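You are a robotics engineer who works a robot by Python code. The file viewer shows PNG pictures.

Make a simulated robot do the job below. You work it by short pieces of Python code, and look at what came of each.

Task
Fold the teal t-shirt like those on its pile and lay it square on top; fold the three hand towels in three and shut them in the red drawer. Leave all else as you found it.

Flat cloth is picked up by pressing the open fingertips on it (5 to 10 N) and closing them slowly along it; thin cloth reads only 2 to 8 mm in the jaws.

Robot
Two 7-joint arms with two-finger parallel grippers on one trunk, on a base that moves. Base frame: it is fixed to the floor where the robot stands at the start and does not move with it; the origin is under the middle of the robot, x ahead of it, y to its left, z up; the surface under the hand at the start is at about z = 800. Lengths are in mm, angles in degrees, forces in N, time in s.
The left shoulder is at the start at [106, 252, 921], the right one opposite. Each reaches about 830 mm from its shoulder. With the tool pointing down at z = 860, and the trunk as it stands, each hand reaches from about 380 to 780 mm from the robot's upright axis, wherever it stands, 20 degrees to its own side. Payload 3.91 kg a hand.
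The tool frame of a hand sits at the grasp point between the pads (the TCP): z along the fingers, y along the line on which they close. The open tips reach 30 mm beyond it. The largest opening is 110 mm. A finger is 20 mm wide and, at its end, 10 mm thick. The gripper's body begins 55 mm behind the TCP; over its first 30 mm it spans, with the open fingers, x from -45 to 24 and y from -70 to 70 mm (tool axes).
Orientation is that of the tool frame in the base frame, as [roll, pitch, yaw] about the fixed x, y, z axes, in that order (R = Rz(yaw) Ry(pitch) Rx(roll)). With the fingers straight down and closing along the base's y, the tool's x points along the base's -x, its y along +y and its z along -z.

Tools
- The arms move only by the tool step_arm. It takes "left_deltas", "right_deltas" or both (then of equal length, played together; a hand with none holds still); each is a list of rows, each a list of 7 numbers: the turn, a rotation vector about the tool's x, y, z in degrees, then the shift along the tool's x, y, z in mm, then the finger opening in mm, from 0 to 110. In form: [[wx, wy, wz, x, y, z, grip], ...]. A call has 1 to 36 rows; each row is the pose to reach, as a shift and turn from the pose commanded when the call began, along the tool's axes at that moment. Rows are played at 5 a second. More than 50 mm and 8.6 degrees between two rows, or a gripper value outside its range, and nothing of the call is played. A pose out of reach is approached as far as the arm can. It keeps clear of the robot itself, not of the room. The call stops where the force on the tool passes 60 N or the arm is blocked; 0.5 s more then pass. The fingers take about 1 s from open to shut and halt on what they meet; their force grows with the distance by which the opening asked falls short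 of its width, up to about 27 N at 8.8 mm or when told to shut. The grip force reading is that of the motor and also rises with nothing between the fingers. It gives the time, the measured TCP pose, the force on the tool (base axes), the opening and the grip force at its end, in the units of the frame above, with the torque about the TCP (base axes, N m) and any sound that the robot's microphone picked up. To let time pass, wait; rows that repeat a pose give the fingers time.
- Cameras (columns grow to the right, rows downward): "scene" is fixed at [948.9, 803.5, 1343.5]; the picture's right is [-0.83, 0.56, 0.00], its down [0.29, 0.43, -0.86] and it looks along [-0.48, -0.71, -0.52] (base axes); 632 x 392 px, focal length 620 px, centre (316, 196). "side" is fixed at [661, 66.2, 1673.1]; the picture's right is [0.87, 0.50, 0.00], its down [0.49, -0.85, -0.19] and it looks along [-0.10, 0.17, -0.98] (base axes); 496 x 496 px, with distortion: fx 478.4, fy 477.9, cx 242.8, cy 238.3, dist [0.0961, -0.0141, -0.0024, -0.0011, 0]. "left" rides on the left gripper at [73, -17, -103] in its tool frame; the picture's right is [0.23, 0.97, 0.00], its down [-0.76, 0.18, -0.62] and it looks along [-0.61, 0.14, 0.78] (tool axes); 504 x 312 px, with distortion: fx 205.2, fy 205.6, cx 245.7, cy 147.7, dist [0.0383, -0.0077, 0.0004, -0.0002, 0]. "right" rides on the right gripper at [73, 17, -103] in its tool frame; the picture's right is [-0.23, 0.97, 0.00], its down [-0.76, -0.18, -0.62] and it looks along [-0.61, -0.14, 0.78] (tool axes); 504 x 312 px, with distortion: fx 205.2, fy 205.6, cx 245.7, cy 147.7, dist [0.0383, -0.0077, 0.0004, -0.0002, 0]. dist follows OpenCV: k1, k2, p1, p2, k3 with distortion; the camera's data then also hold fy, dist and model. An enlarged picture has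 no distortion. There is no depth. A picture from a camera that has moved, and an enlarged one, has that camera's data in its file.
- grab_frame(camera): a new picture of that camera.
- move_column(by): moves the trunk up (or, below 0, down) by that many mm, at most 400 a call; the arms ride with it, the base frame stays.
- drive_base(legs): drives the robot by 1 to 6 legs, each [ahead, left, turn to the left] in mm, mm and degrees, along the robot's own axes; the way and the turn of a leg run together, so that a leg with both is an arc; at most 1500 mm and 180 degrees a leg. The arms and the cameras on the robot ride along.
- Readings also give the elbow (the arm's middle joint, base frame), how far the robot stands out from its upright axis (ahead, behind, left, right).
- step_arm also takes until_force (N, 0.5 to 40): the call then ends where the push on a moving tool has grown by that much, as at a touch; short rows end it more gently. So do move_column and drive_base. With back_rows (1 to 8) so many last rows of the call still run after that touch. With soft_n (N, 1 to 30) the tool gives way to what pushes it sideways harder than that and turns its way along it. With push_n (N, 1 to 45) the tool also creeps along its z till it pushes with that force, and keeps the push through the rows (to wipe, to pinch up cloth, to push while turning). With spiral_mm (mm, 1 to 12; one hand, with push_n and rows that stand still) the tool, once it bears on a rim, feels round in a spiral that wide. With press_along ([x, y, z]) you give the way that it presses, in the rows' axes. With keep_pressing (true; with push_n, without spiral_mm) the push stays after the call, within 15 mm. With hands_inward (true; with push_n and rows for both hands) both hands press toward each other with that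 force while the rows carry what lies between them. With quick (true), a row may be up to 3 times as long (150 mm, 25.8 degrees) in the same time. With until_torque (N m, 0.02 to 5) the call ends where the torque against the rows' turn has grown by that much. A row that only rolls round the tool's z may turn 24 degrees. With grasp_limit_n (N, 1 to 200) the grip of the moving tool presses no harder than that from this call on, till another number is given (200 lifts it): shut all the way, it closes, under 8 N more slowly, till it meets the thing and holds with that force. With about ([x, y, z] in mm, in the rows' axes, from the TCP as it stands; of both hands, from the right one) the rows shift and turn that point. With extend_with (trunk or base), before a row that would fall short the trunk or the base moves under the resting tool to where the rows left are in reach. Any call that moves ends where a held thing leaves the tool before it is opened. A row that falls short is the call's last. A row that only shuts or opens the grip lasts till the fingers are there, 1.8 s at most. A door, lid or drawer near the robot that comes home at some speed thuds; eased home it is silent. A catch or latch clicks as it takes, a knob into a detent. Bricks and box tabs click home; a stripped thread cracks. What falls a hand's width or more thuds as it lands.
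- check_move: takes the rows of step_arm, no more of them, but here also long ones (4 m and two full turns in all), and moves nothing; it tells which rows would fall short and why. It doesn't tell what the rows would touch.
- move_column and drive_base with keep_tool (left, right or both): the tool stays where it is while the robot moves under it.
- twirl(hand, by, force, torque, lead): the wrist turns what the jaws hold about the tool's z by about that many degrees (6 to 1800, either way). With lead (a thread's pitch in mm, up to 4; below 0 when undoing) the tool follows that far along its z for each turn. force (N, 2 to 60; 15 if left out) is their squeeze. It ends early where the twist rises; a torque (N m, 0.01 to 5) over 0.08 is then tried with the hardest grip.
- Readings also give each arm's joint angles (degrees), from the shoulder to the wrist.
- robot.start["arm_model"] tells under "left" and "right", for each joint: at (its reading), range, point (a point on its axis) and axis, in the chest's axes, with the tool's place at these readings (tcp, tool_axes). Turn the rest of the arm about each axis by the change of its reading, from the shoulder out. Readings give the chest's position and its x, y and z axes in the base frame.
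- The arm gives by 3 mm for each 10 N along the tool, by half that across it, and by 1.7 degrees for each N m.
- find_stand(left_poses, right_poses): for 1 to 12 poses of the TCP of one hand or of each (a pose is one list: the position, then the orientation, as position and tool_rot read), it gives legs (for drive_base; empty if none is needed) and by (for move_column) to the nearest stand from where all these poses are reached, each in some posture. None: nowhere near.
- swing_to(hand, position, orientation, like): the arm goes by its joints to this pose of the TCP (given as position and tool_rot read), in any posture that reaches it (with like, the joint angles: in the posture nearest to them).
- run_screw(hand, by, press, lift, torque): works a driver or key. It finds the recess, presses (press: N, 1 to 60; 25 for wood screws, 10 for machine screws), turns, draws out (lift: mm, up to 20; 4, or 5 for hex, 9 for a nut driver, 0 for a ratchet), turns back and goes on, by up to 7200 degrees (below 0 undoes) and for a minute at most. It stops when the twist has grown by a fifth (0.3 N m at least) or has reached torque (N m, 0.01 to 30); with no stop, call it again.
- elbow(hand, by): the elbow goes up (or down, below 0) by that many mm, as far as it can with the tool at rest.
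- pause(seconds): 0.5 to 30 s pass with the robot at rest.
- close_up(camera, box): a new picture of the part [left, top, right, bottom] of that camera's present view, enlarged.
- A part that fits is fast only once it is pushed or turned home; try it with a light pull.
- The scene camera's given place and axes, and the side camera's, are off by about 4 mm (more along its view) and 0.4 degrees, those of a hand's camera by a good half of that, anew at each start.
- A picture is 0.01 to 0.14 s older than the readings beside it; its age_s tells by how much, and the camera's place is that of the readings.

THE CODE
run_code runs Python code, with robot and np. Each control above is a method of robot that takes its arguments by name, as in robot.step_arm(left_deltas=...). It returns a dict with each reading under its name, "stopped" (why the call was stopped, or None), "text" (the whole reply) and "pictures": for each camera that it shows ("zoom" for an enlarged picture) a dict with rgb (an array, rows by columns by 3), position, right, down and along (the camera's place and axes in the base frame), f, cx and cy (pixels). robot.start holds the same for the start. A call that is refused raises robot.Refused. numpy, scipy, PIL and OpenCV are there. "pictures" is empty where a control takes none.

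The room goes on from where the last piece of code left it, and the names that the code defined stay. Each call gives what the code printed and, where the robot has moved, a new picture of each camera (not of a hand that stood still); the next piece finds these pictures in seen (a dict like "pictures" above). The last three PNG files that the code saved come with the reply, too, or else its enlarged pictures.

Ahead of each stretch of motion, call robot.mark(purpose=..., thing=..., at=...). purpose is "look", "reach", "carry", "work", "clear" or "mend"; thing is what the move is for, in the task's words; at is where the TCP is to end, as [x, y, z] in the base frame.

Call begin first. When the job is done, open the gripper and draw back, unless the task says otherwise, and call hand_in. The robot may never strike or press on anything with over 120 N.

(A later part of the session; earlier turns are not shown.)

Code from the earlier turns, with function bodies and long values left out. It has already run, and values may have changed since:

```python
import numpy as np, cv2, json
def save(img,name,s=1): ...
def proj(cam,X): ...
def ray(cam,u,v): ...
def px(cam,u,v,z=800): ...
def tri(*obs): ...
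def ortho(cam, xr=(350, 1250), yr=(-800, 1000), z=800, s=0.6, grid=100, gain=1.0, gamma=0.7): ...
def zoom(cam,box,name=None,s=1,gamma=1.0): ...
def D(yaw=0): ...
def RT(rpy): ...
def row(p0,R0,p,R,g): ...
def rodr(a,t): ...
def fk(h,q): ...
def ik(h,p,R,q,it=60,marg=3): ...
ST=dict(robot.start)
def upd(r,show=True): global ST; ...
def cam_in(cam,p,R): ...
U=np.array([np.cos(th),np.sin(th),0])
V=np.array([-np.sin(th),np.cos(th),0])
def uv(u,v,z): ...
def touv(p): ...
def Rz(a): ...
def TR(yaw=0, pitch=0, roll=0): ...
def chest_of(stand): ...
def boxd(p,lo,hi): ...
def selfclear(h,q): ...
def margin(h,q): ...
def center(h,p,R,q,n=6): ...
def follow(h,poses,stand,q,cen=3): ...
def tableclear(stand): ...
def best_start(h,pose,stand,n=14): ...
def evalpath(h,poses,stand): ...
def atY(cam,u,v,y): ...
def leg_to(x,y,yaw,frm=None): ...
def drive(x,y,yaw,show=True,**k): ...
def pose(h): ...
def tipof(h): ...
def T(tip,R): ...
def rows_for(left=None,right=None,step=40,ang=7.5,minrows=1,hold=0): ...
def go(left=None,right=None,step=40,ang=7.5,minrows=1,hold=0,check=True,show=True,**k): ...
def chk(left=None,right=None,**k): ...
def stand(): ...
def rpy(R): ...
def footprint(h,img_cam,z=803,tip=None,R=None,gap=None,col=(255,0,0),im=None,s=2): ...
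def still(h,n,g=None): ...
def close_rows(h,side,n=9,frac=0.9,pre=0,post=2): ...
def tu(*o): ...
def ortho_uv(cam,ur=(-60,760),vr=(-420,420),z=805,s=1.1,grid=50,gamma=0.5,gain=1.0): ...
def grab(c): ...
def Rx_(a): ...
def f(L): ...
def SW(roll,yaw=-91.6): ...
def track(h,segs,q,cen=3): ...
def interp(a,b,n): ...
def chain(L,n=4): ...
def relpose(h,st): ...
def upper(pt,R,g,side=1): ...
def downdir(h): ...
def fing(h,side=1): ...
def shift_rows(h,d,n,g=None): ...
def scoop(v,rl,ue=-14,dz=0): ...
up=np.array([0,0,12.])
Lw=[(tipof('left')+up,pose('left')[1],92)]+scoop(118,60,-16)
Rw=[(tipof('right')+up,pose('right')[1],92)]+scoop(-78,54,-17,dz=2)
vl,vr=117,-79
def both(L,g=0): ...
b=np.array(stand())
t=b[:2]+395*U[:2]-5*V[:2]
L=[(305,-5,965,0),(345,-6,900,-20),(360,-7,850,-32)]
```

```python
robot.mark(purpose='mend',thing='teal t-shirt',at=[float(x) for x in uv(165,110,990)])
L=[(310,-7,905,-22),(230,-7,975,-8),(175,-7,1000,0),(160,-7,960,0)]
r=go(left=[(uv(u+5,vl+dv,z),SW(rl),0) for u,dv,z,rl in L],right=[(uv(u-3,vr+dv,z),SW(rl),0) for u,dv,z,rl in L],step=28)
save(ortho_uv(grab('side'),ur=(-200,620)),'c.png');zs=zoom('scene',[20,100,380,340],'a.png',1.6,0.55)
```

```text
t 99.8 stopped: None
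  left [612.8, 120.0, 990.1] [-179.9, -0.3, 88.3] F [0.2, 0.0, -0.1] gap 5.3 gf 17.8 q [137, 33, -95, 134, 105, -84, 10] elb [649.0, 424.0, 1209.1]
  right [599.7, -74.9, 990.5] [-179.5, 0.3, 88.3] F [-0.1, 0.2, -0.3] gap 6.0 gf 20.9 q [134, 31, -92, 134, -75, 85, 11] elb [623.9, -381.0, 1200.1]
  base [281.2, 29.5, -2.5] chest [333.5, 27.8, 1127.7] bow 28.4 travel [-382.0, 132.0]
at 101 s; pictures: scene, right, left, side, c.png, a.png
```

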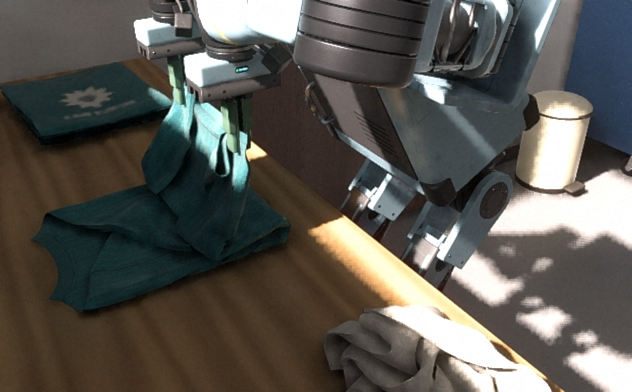

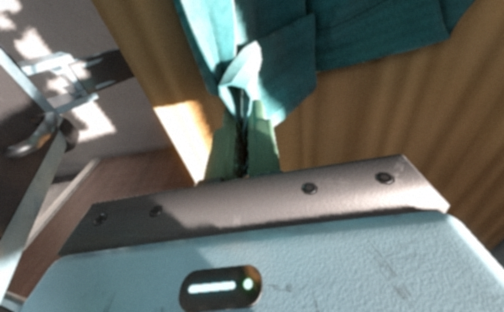

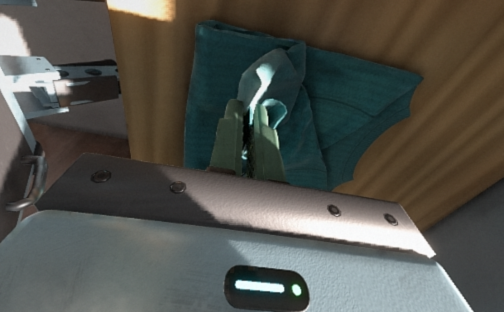

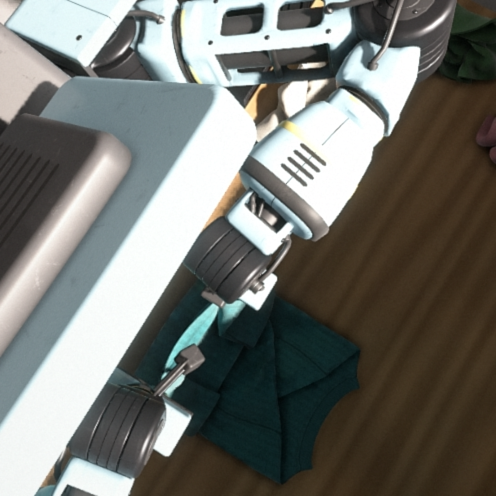

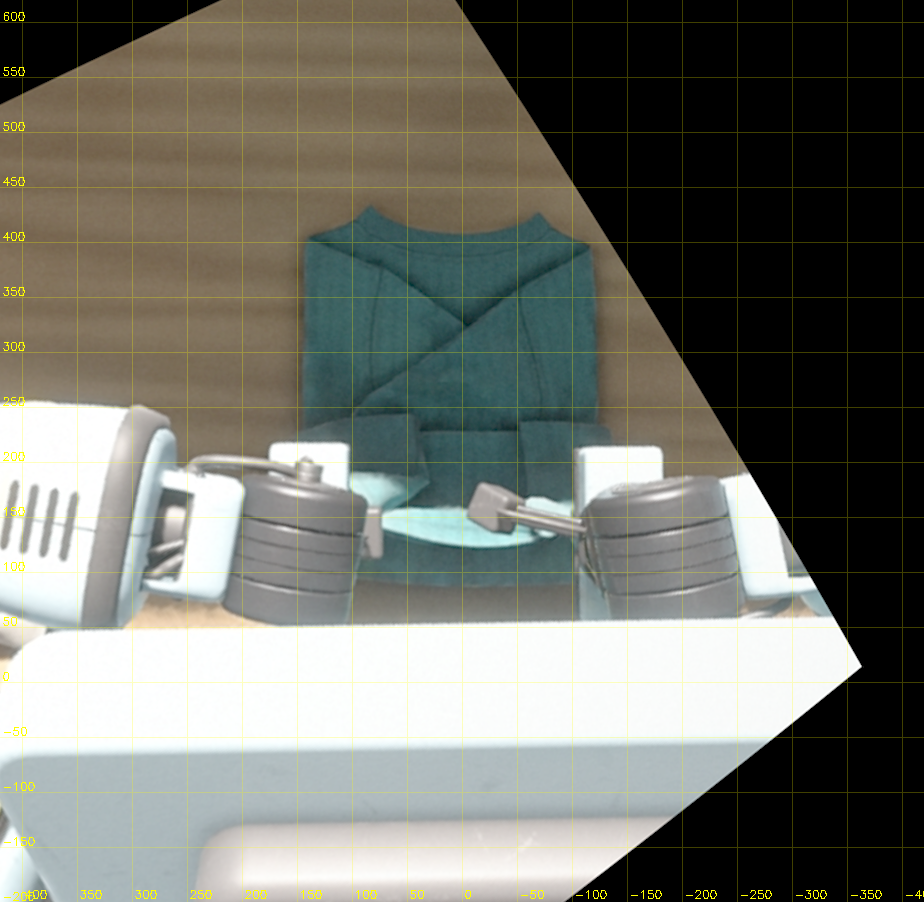

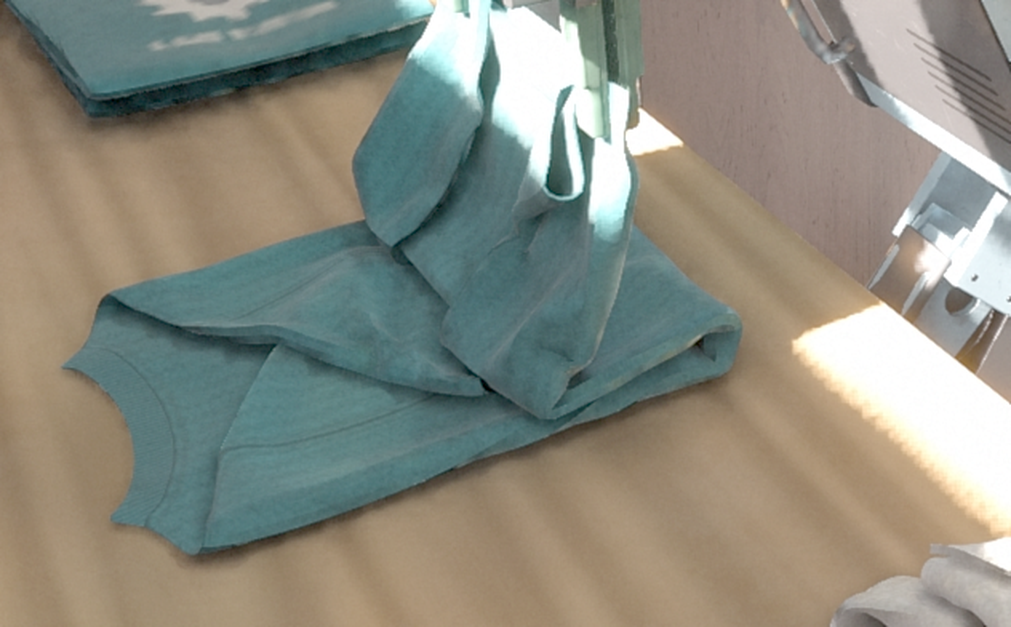

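```python
def hem(L,**k): return go(left=[(uv(u+5,vl+dv,z),SW(rl),0) for u,dv,z,rl in L],right=[(uv(u-3,vr+dv,z),SW(rl),0) for u,dv,z,rl in L],**k)
robot.mark(purpose='mend',thing='teal t-shirt',at=[float(x) for x in uv(15,110,1095)])
r=hem([(165,-7,1065,0)],step=35,show=False)
b=np.array(stand()); t=b[:2]-150*U[:2]
r=drive(t[0],t[1],b[2])
zs=zoom('scene',[20,60,420,340],'a.png',1.6,0.55)
```

```text
t 103.9 stopped: None
  left [469.5, 124.8, 1094.2] [179.9, 0.1, 88.3] F [0.1, 0.3, -0.2] gap 5.3 gf 17.7 q [147, 34, -86, 126, 121, -92, 5] elb [478.1, 433.0, 1258.8]
  right [456.2, -70.8, 1095.0] [179.8, -0.1, 88.7] F [0.0, 0.2, -0.4] gap 6.0 gf 21.4 q [144, 31, -83, 126, -60, 93, 6] elb [453.0, -378.0, 1253.0]
  base [138.8, 35.4, -2.5] chest [185.7, 32.2, 1127.7] bow 28.4 travel [-382.0, 132.0]
at 104 s; pictures: scene, right, left, side, a.png
```

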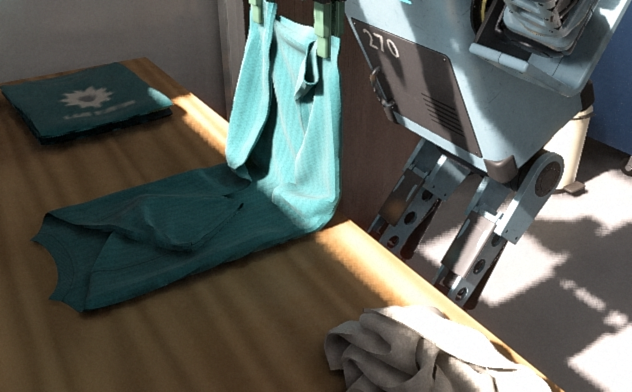

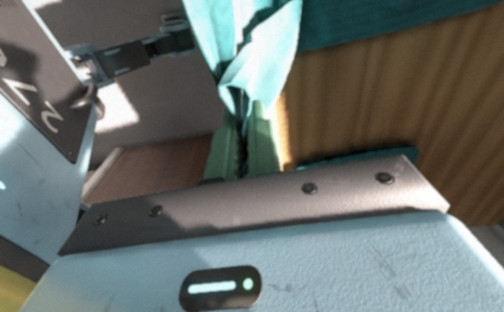

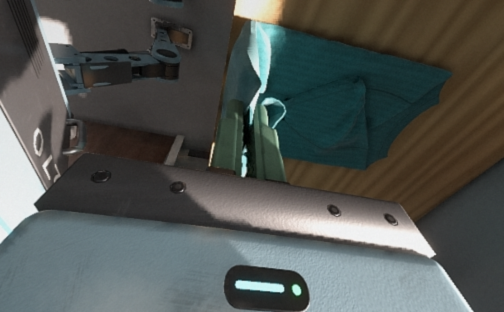

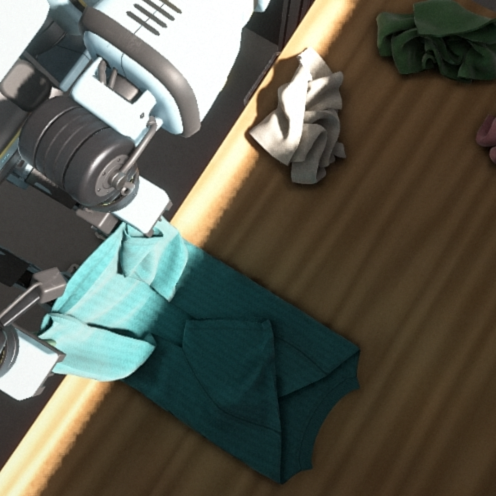

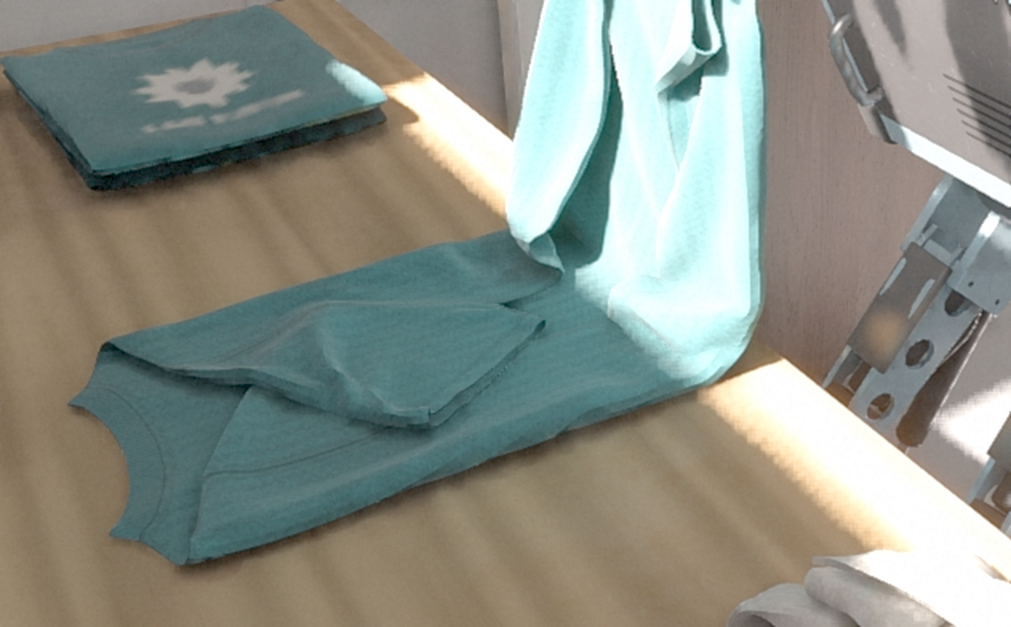

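```python
zs=zoom('side',[20,200,240,420],'a.png',2,1.0);zs=zoom('scene',[190,0,380,250],'b.png',2,1.0)
zr=zoom('right',[130,0,370,150],'c.png',2,1.0)
```

```text
at 105 s; pictures: a.png, b.png, c.png
```

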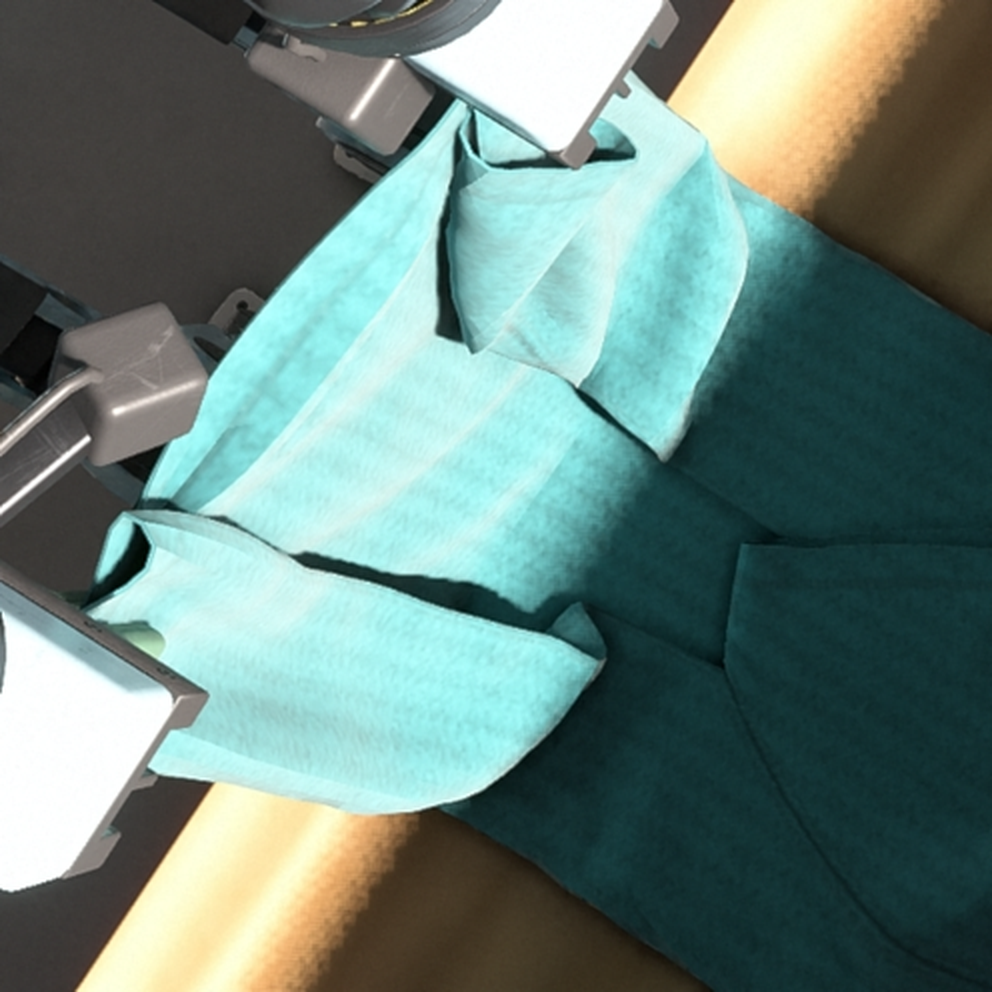

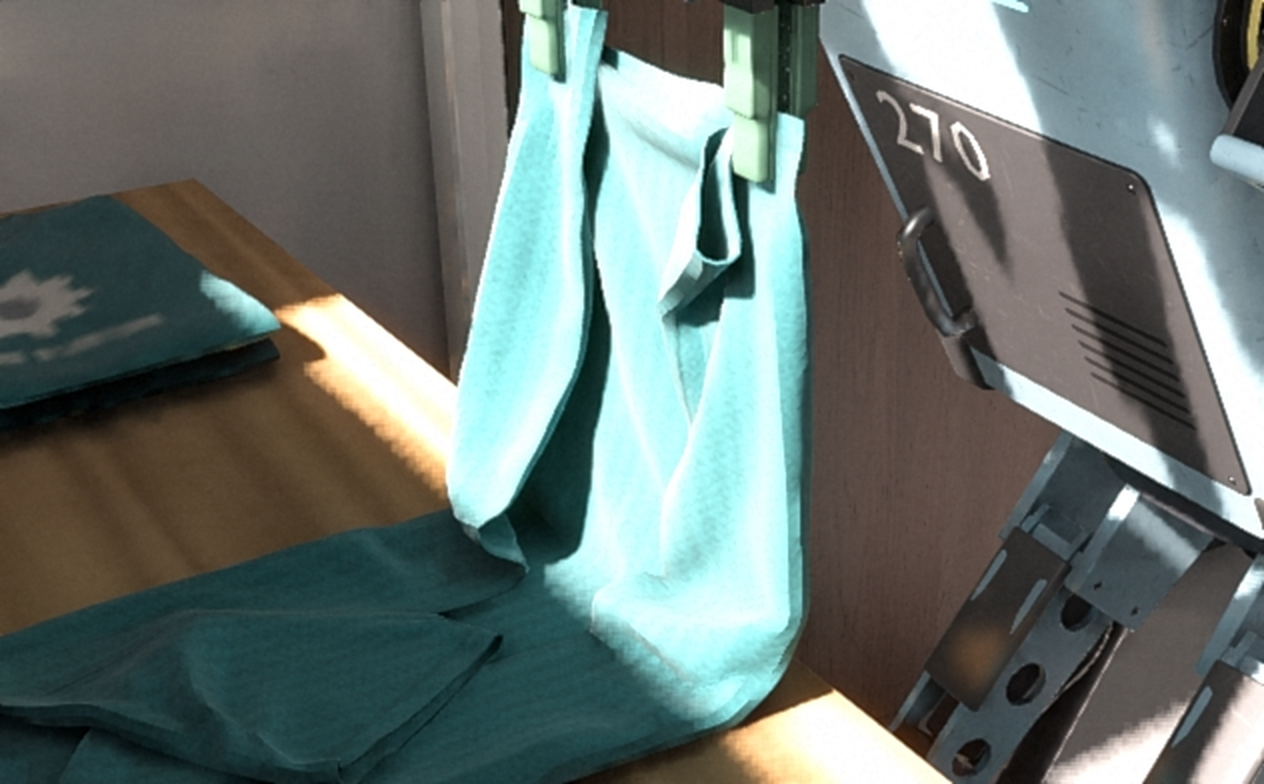

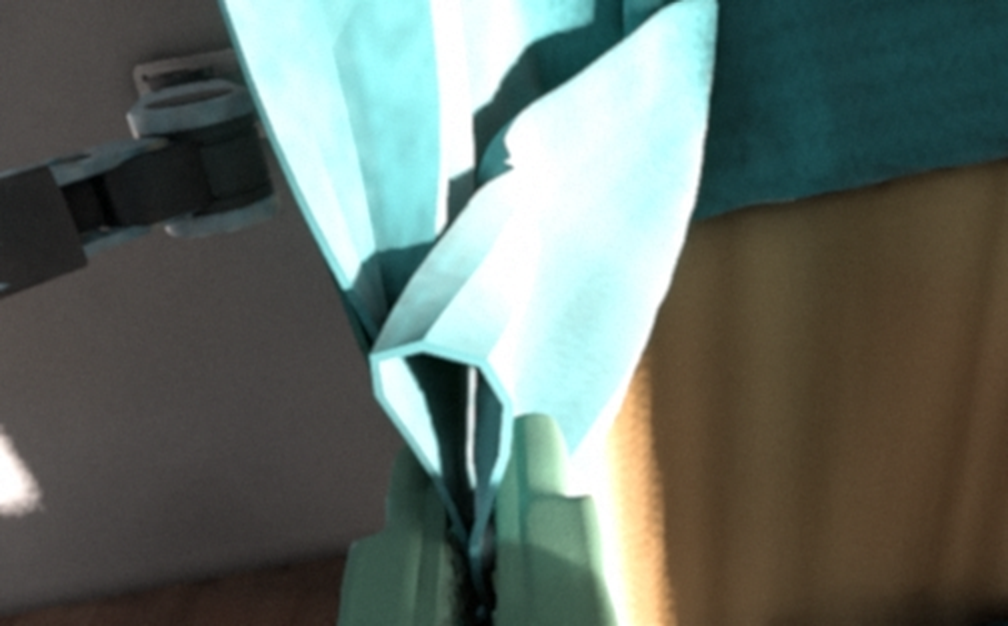

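```python
robot.mark(purpose='work',thing='teal t-shirt',at=[float(x) for x in uv(365,110,850)])
r=hem([(30,-7,1110,0),(90,-7,1085,0),(160,-7,1015,0)],step=28,show=False)
b=np.array(stand()); t=b[:2]+135*U[:2]
r=drive(t[0],t[1],b[2],keep_tool='both')
r=hem([(255,-7,920,-12),(335,-7,848,-30)],step=25)
save(ortho_uv(grab('side'),ur=(-200,620)),'c.png');zs=zoom('scene',[0,130,330,340],'a.png',1.6,0.55)
```

```text
t 110.6 stopped: None
  left [611.8, 121.4, 1045.7] [180.0, 0.1, 88.5] F [-0.1, 0.3, -0.7] gap 5.3 gf 17.1 q [141, 34, -89, 129, 113, -89, 6] elb [624.9, 430.1, 1230.0]
  right [599.2, -74.1, 1045.4] [179.8, -0.1, 88.4] F [-0.1, 0.1, -0.4] gap 6.0 gf 21.3 q [138, 31, -86, 129, -68, 90, 7] elb [601.9, -382.9, 1222.9]
  base [269.4, 27.9, -2.6] chest [320.1, 28.2, 1127.6] bow 28.4 travel [-382.0, 132.0]
t 113.8 stopped: None
  left [802.6, 115.2, 873.3] [-150.0, -0.1, 88.2] F [-0.6, 0.1, -0.1] gap 5.3 gf 17.4 q [114, 15, -99, 62, 113, -100, -42] elb [679.0, 323.0, 1092.0]
  right [789.8, -79.8, 874.2] [-150.2, -0.1, 88.3] F [-0.3, 0.2, -0.1] gap 6.0 gf 21.2 q [114, 13, -97, 62, -68, 101, -41] elb [655.1, -283.0, 1088.1]
  base [269.5, 27.9, -2.6] chest [320.1, 27.9, 1128.3] bow 28.3 travel [-382.0, 132.0]
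at 115 s; pictures: scene, right, left, side, c.png, a.png
```

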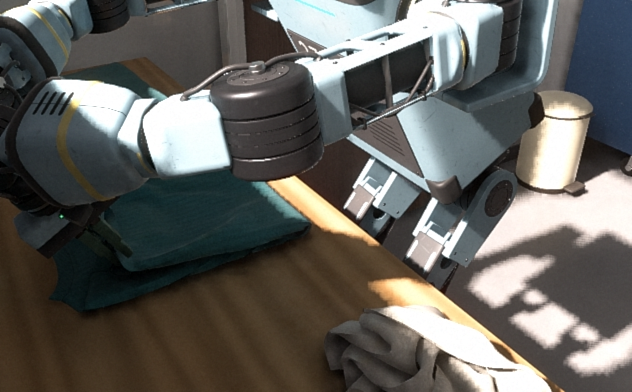

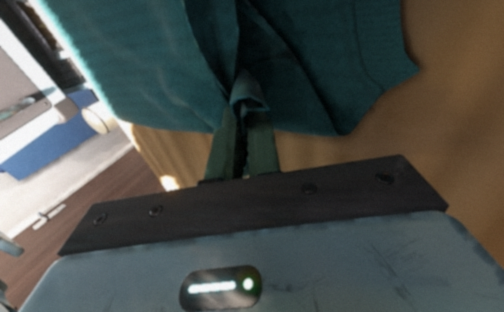

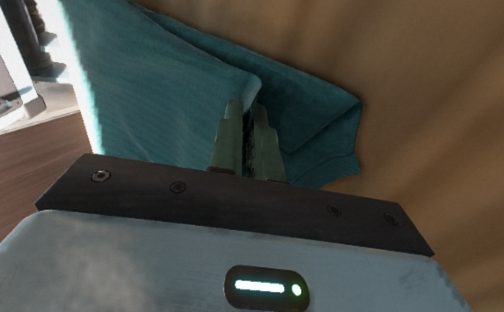

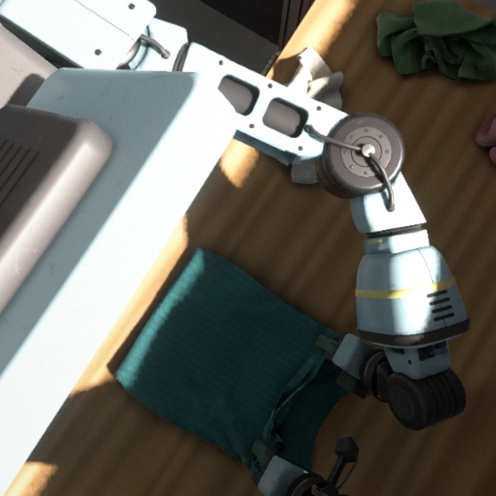

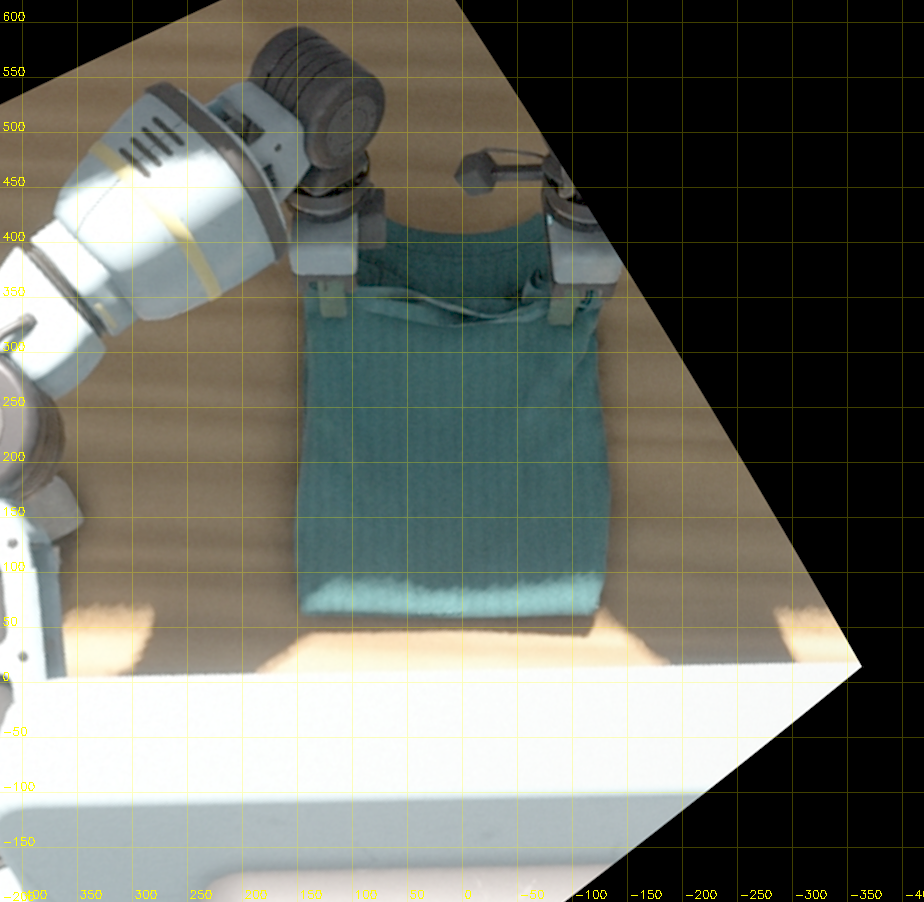

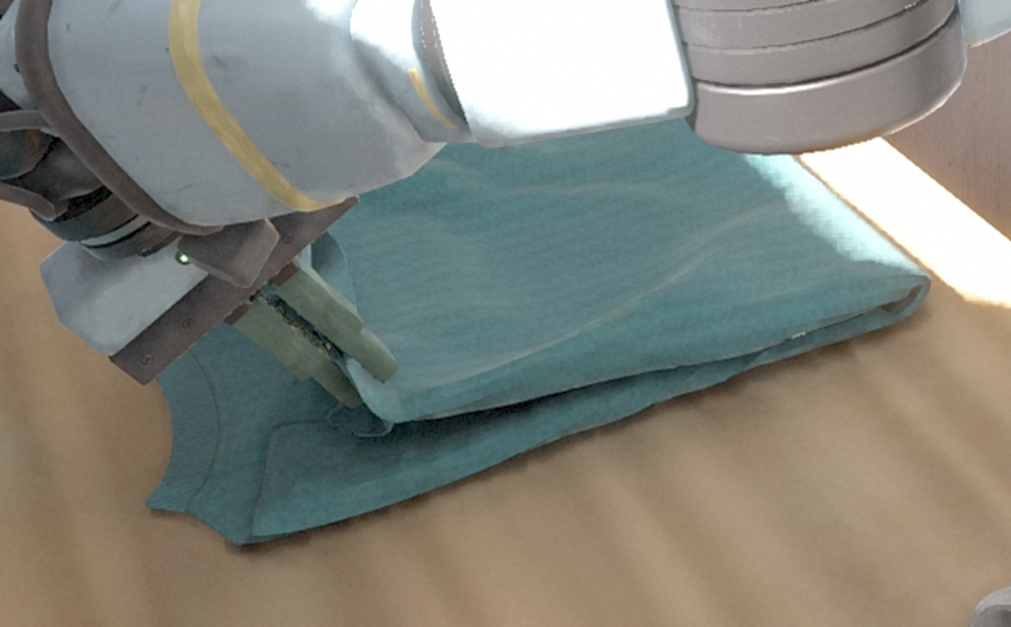

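```python
r=hem([(366,-7,829,-36)],step=12,show=False)
robot.mark(purpose='clear',thing='teal t-shirt',at=[float(x) for x in uv(400,110,930)])
L=[(372,-7,834,-36,24),(400,-7,845,-28,36),(408,-7,880,-15,50),(370,-7,915,-5,70)]
r=go(left=[(uv(u+5,vl+dv,z),SW(rl),g) for u,dv,z,rl,g in L],right=[(uv(u-3,vr+dv,z),SW(rl),g) for u,dv,z,rl,g in L],step=14,ang=6)
save(ortho_uv(grab('side'),ur=(-200,620)),'c.png');zs=zoom('scene',[0,130,330,340],'a.png',1.6,0.55);zr=zoom('right',[100,0,400,190],'b.png',2,0.5)
```

```text
t 118.8 stopped: None
  left [825.8, 114.8, 944.3] [-175.1, 0.0, 88.5] F [0.1, 0.2, -0.7] gap 70.2 gf 0.0 q [128, 23, -101, 83, 104, -86, -31] elb [668.0, 367.9, 1163.1]
  right [813.5, -81.4, 945.1] [-174.8, -0.2, 88.4] F [0.0, 0.1, -0.2] gap 69.5 gf 0.0 q [126, 20, -99, 82, -77, 87, -31] elb [642.9, -327.0, 1158.1]
  base [269.6, 27.9, -2.6] chest [320.7, 27.9, 1127.5] bow 28.4 travel [-382.0, 132.0]
at 119 s; pictures: scene, right, left, side, c.png, a.png, b.png
```

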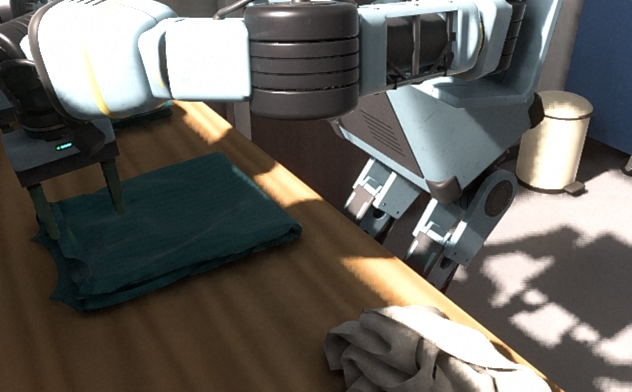

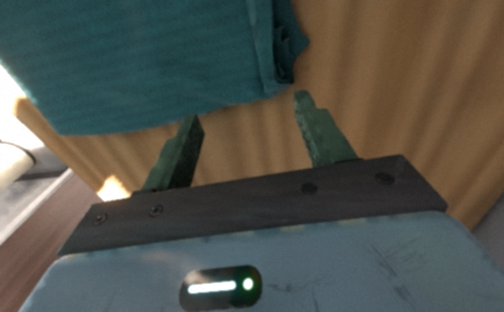

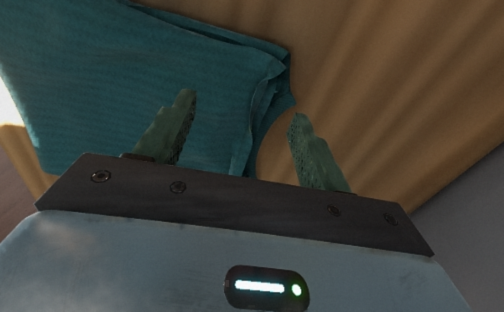

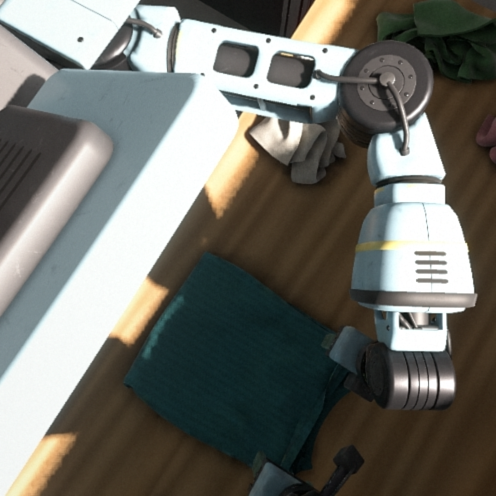

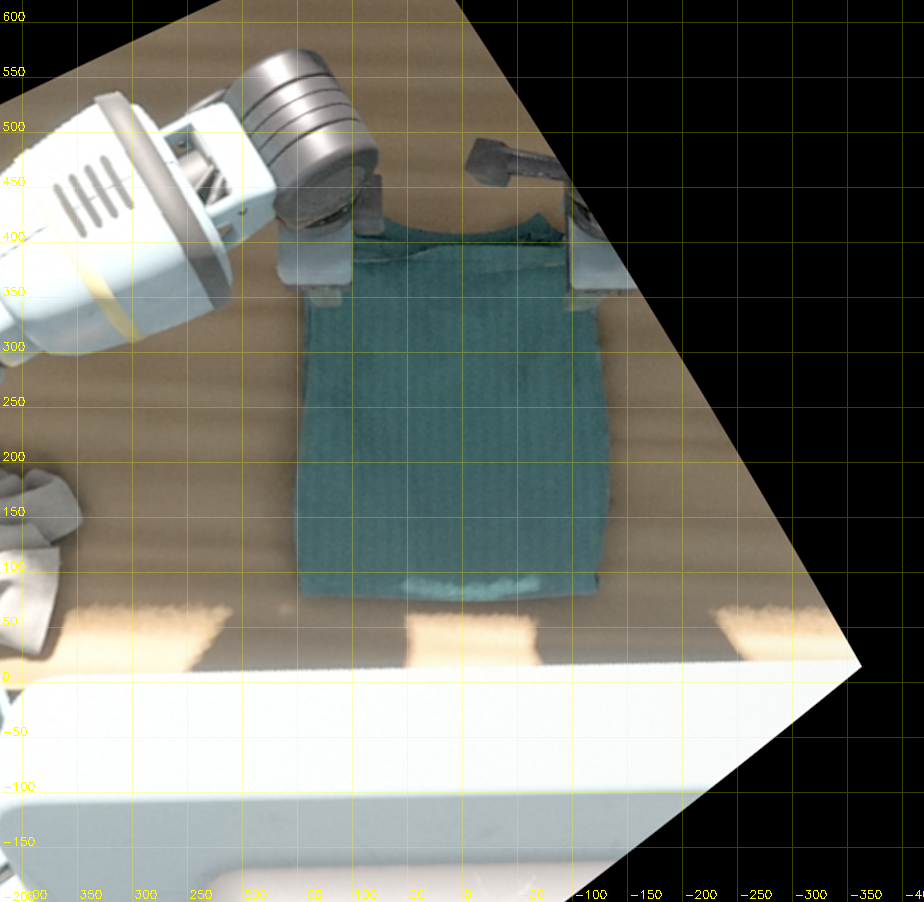

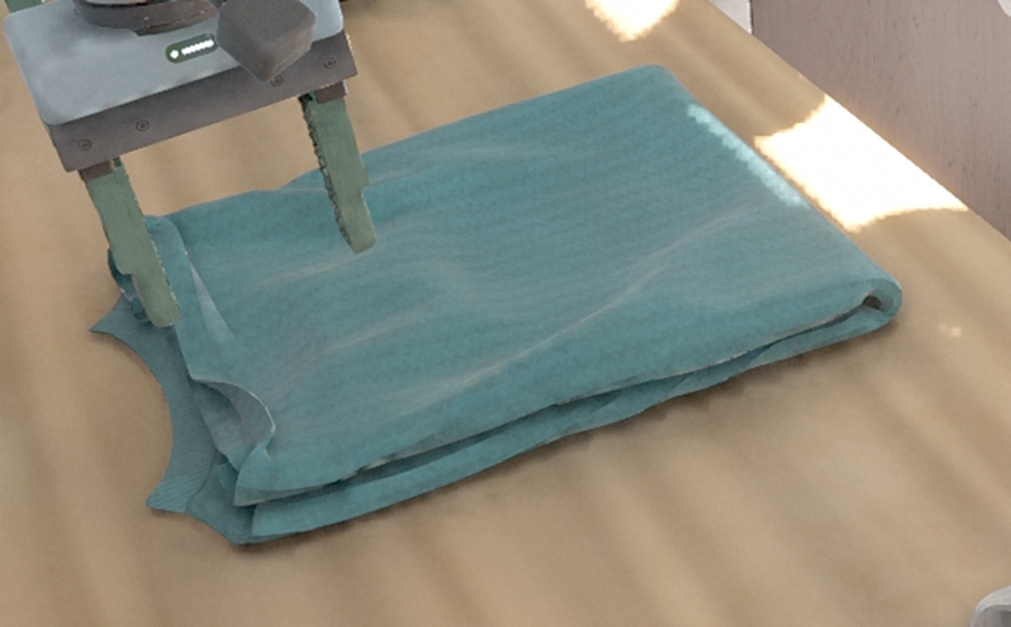

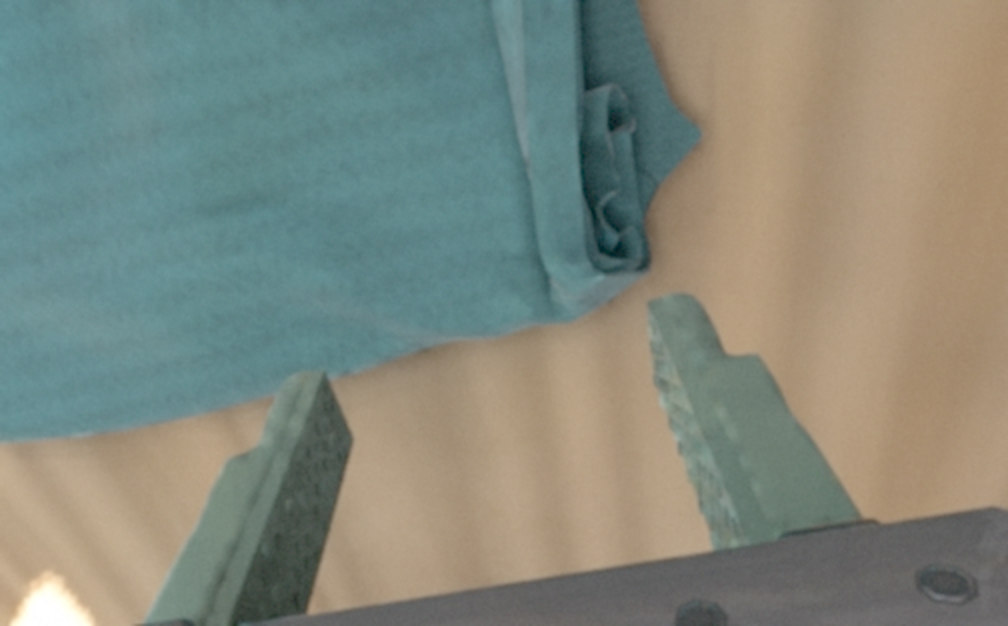

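```python
Cu,Cv,rad=240,12,108
def spin(h,a,z,du=0,g=104):
    s=-1 if h=='left' else 1
    d=Rz(a).apply([s*rad,0,0]); return (uv(Cu+d[0]+du,Cv+d[1],z),TR(-1.6+a),g)
for bx in (170,195):
  S1=(bx,28,-2)
  for h in ('left','right'):
    L=chain([relpose(h,S1),spin(h,0,860)[:2],spin(h,0,815)[:2]])
    L2=[spin(h,a,815)[:2] for a in range(0,-181,-15)]
    L3=[spin(h,-180,815,du)[:2] for du in (0,-40,-80,-115)]
    track(h,[(S1,L),(S1,L2),(S1,L3)],ST[h+'_joint angles'])
```

```text
left (170, 28, -2) err 0 marg 28 clear 147 [[127, 23, -100, 82, 103, -87, -31], [116, 15, -102, 108, 84, -79, 93]] elb [ 573.  326. 1097.]
    left (170, 28, -2) err 0 marg 22 clear 163 [[116, 16, -101, 108, 84, -80, 93], [111, -1, -93, 46, 87, -83, -132]] elb [ 571.  229. 1074.]
    left (170, 28, -2) err 0 marg 22 clear 164 [[111, -1, -92, 46, 86, -83, -132], [111, 12, -95, 85, 84, -83, -106]] elb [ 573.  309. 1074.]
    right (170, 28, -2) err 0 marg 17 clear 144 [[127, 19, -100, 80, -77, 87, -32], [113, -6, -97, 39, -89, 82, -134]] elb [ 553. -172. 1080.]
    right (170, 28, -2) err 0 marg 17 clear 154 [[112, -6, -96, 39, -89, 82, -134], [113, 12, -99, 105, -97, 82, 93]] elb [ 554. -280. 1083.]
    right (170, 28, -2) err 0 marg 20 clear 89 [[114, 12, -99, 105, -97, 81, 93], [114, 9, -102, 124, -101, 82, 115]] elb [ 556. -263. 1085.]
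    left (195, 28, -2) err 0 marg 28 clear 136 [[127, 23, -100, 82, 103, -87, -31], [116, 15, -102, 112, 83, -79, 98]] elb [ 598.  325. 1098.]
    left (195, 28, -2) err 0 marg 26 clear 157 [[116, 15, -102, 112, 83, -80, 98], [112, 3, -94, 57, 87, -82, -125]] elb [ 599.  254. 1077.]
    left (195, 28, -2) err 0 marg 26 clear 171 [[112, 3, -94, 57, 87, -83, -125], [112, 14, -96, 91, 84, -83, -101]] elb [ 598.  316. 1077.]
    right (195, 28, -2) err 0 marg 22 clear 150 [[127, 19, -100, 80, -77, 87, -32], [114, -1, -98, 53, -89, 80, -126]] elb [ 583. -202. 1085.]
    right (195, 28, -2) err 0 marg 22 clear 160 [[114, -1, -98, 53, -89, 81, -126], [113, 13, -99, 109, -98, 82, 97]] elb [ 578. -281. 1081.]
    right (195, 28, -2) err 0 marg 17 clear 67 [[114, 13, -100, 109, -98, 82, 97], [114, 8, -103, 127, -102, 82, 120]] elb [ 582. -253. 1082.]
at 119 s; pictures: none, as the robot has not moved
```

```python
robot.mark(purpose='reach',thing='teal t-shirt',at=[float(x) for x in uv(132,12,845)])
r=drive(188,29,-2.4,show=False)
r=go(left=[(uv(185,105,890),TR(-55),90),(uv(132,22,858),TR(-8),104),spin('left',0,820)],
     right=[(uv(335,-75,895),TR(-60),90),(uv(348,2,860),TR(-8),104),spin('right',0,820)],step=35)
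r=upd(robot.step_arm(left_deltas=still('left',6),right_deltas=still('right',6),push_n=5))
print(tipof('left'),tipof('right'))
zs=zoom('scene',[0,100,350,340],'a.png',1.6,0.55)
```

```text
t 123.5 stopped: None
  left [577.9, 24.3, 849.5] [-179.8, 0.0, 178.3] F [0.1, 0.5, -0.4] gap 103.0 gf 0.1 q [124, 13, -110, 111, 89, -70, 98] elb [597.8, 315.1, 1143.2]
  right [794.0, 17.7, 849.9] [180.0, -0.2, 178.5] F [0.0, -0.2, 0.4] gap 103.5 gf 0.1 q [114, -2, -99, 51, -88, 81, -128] elb [578.0, -195.9, 1089.8]
  base [187.8, 29.7, -2.2] chest [238.6, 29.2, 1128.5] bow 28.3 travel [-382.0, 132.0]
t 125.0 stopped: None
  left [577.4, 24.1, 839.5] [179.9, 0.0, 178.3] F [0.7, 0.4, 1.9] gap 103.3 gf 0.3 q [123, 12, -111, 111, 88, -70, 98] elb [598.1, 311.9, 1136.9]
  right [793.9, 18.2, 841.9] [179.8, -0.2, 178.4] F [0.1, -0.7, 3.6] gap 103.3 gf 0.0 q [113, -2, -99, 50, -88, 80, -128] elb [577.9, -195.8, 1085.0]
  base [187.8, 29.7, -2.2] chest [238.6, 29.1, 1128.5] bow 28.3 travel [-382.0, 132.0]
[577.4  24.2 809.5] [793.8  18.3 811.9]
at 125 s; pictures: scene, right, left, side, a.png
```

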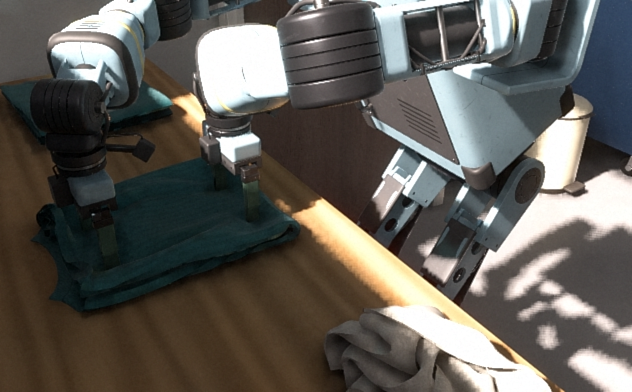

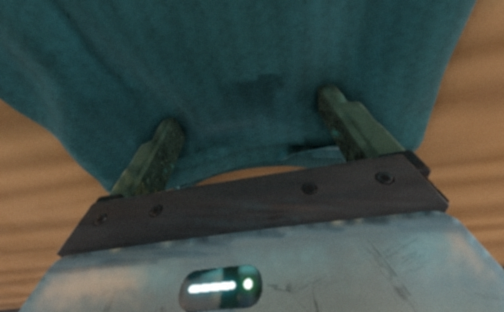

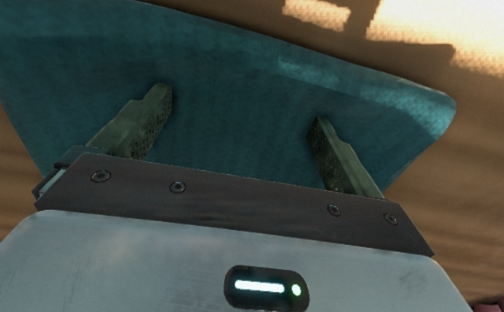

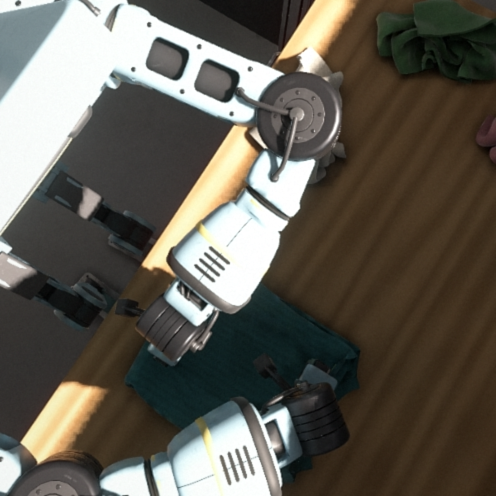

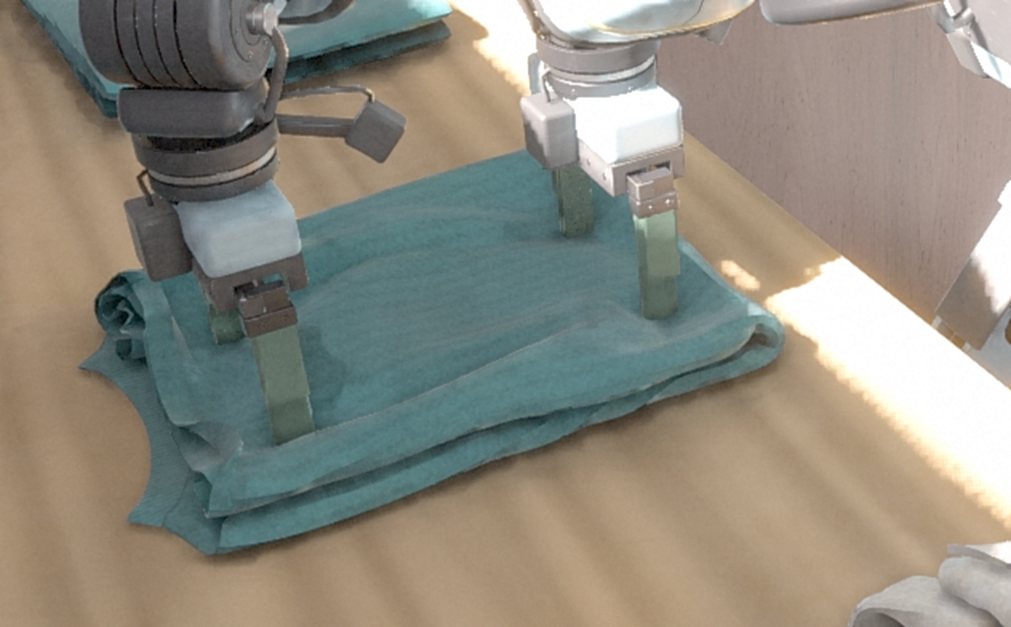

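```python
robot.mark(purpose='work',thing='teal t-shirt',at=[float(x) for x in uv(235,12,840)])
zl_,zr_=tipof('left')[2]-1.5,tipof('right')[2]-0.5
r=go(left=[spin('left',a,zl_) for a in range(-10,-61,-10)],right=[spin('right',a,zr_) for a in range(-10,-61,-10)],ang=6.5,push_n=5)
save(ortho_uv(grab('side'),ur=(-200,620)),'c.png');zs=zoom('scene',[0,100,350,340],'a.png',1.6,0.55)
```

```text
t 127.7 stopped: None
  left [633.0, 114.5, 837.6] [179.8, 0.2, 118.6] F [-1.4, -0.4, 4.1] gap 103.0 gf 0.1 q [124, 28, -113, 111, 87, -69, 24] elb [577.9, 398.1, 1137.9]
  right [736.7, -74.1, 841.5] [179.3, -0.1, 118.5] F [0.7, 1.4, 4.2] gap 103.5 gf 0.3 q [115, 20, -101, 83, -92, 77, -57] elb [564.0, -324.0, 1096.2]
  base [187.8, 29.7, -2.2] chest [238.3, 29.2, 1128.5] bow 28.3 travel [-382.0, 132.0]
at 128 s; pictures: scene, right, left, side, c.png, a.png
```

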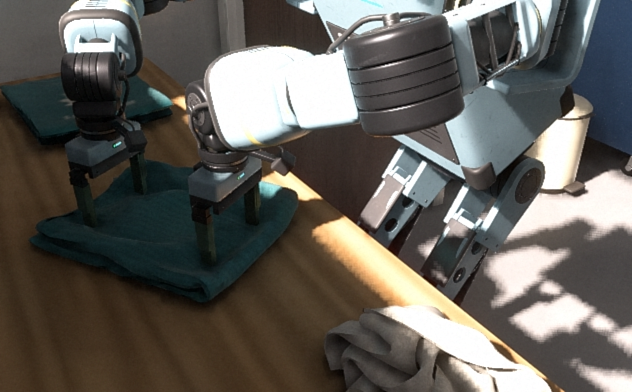

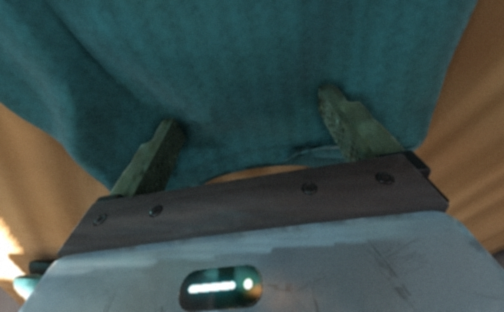

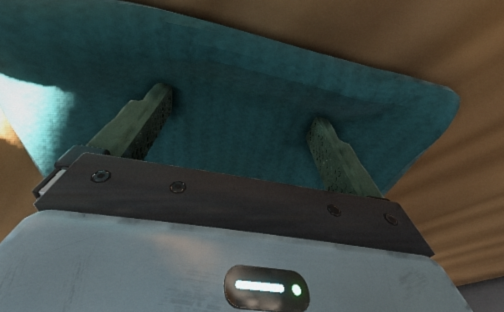

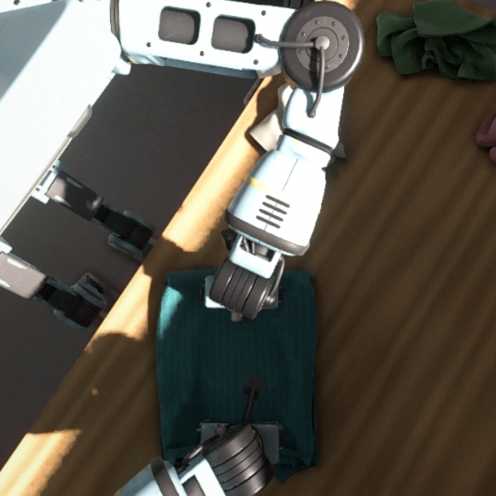

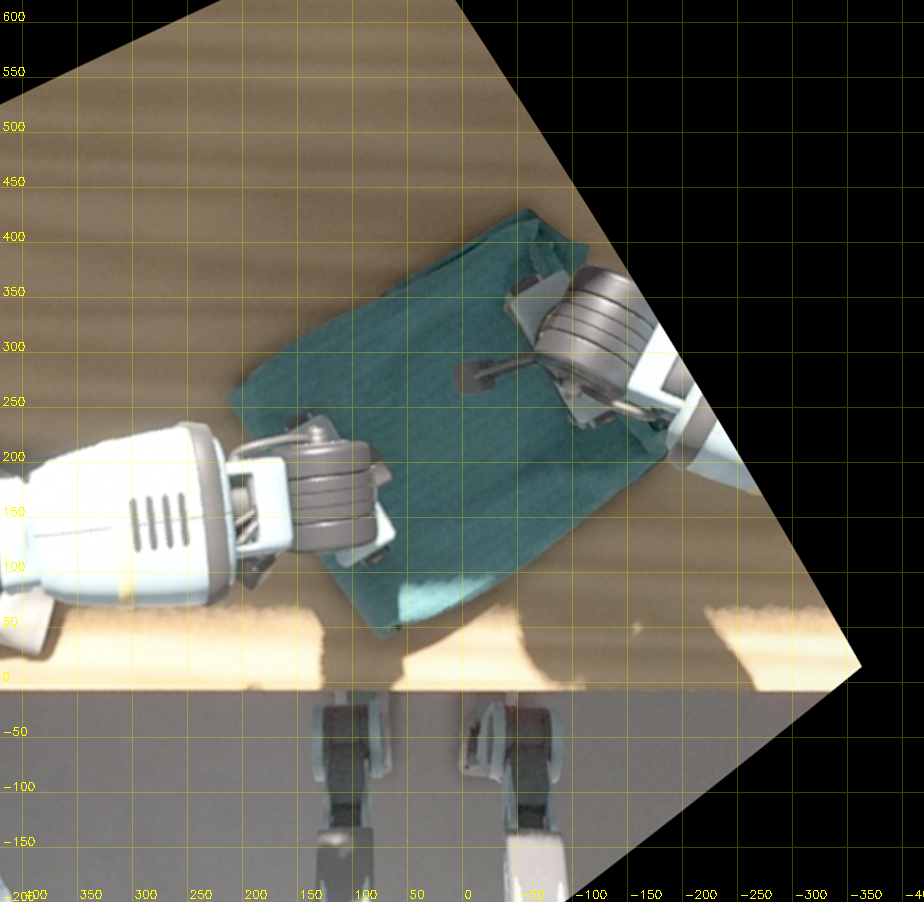

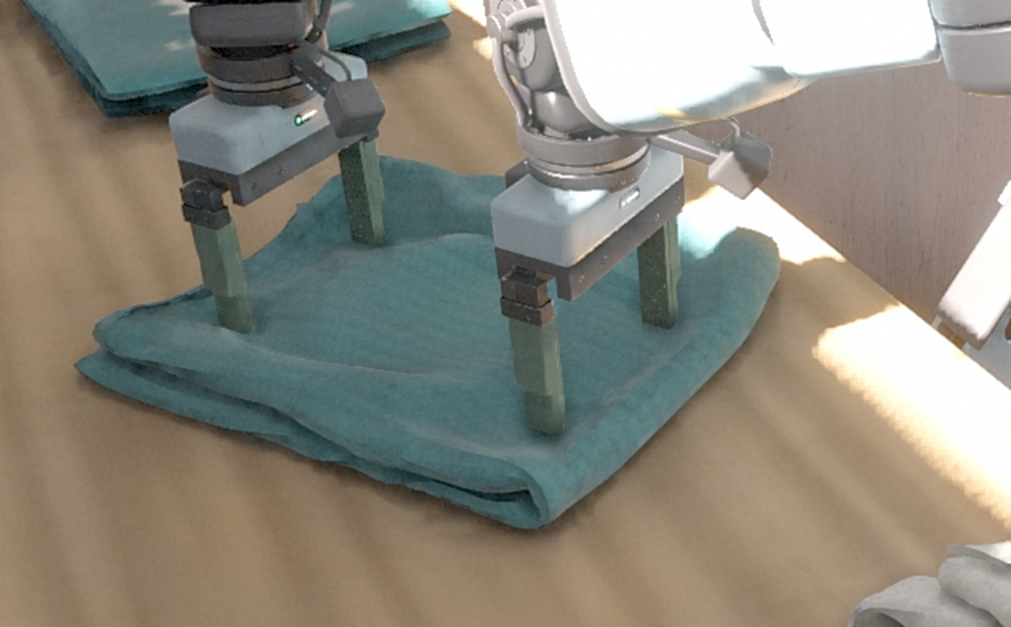

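```python
zl_,zr_=tipof('left')[2],tipof('right')[2]
seq=[(a,0) for a in range(-70,-131,-10)]+[(-140,-5),(-150,-14),(-160,-27),(-170,-45),(-177,-70),(-180,-98),(-180,-123)]
r=go(left=[spin('left',a,zl_,du) for a,du in seq],right=[spin('right',a,zr_,du) for a,du in seq],ang=6.5,step=16,push_n=5)
save(ortho_uv(grab('side'),ur=(-200,620)),'c.png');zs=zoom('scene',[80,100,400,320],'a.png',1.6,0.55)
```

```text
t 132.8 stopped: None
  left [672.2, 21.8, 837.3] [179.7, -0.1, -1.6] F [1.6, 0.1, 4.5] gap 103.0 gf 0.0 q [116, 13, -103, 92, 88, -76, -100] elb [597.8, 314.1, 1100.9]
  right [455.1, 27.8, 840.8] [179.2, 0.4, -1.5] F [2.0, 0.0, 5.0] gap 103.5 gf 0.1 q [105, 9, -98, 127, -106, 91, 118] elb [568.9, -256.9, 1039.0]
  base [187.8, 29.7, -2.2] chest [238.9, 29.2, 1128.4] bow 28.3 travel [-382.0, 132.0]
at 133 s; pictures: scene, right, left, side, c.png, a.png
```

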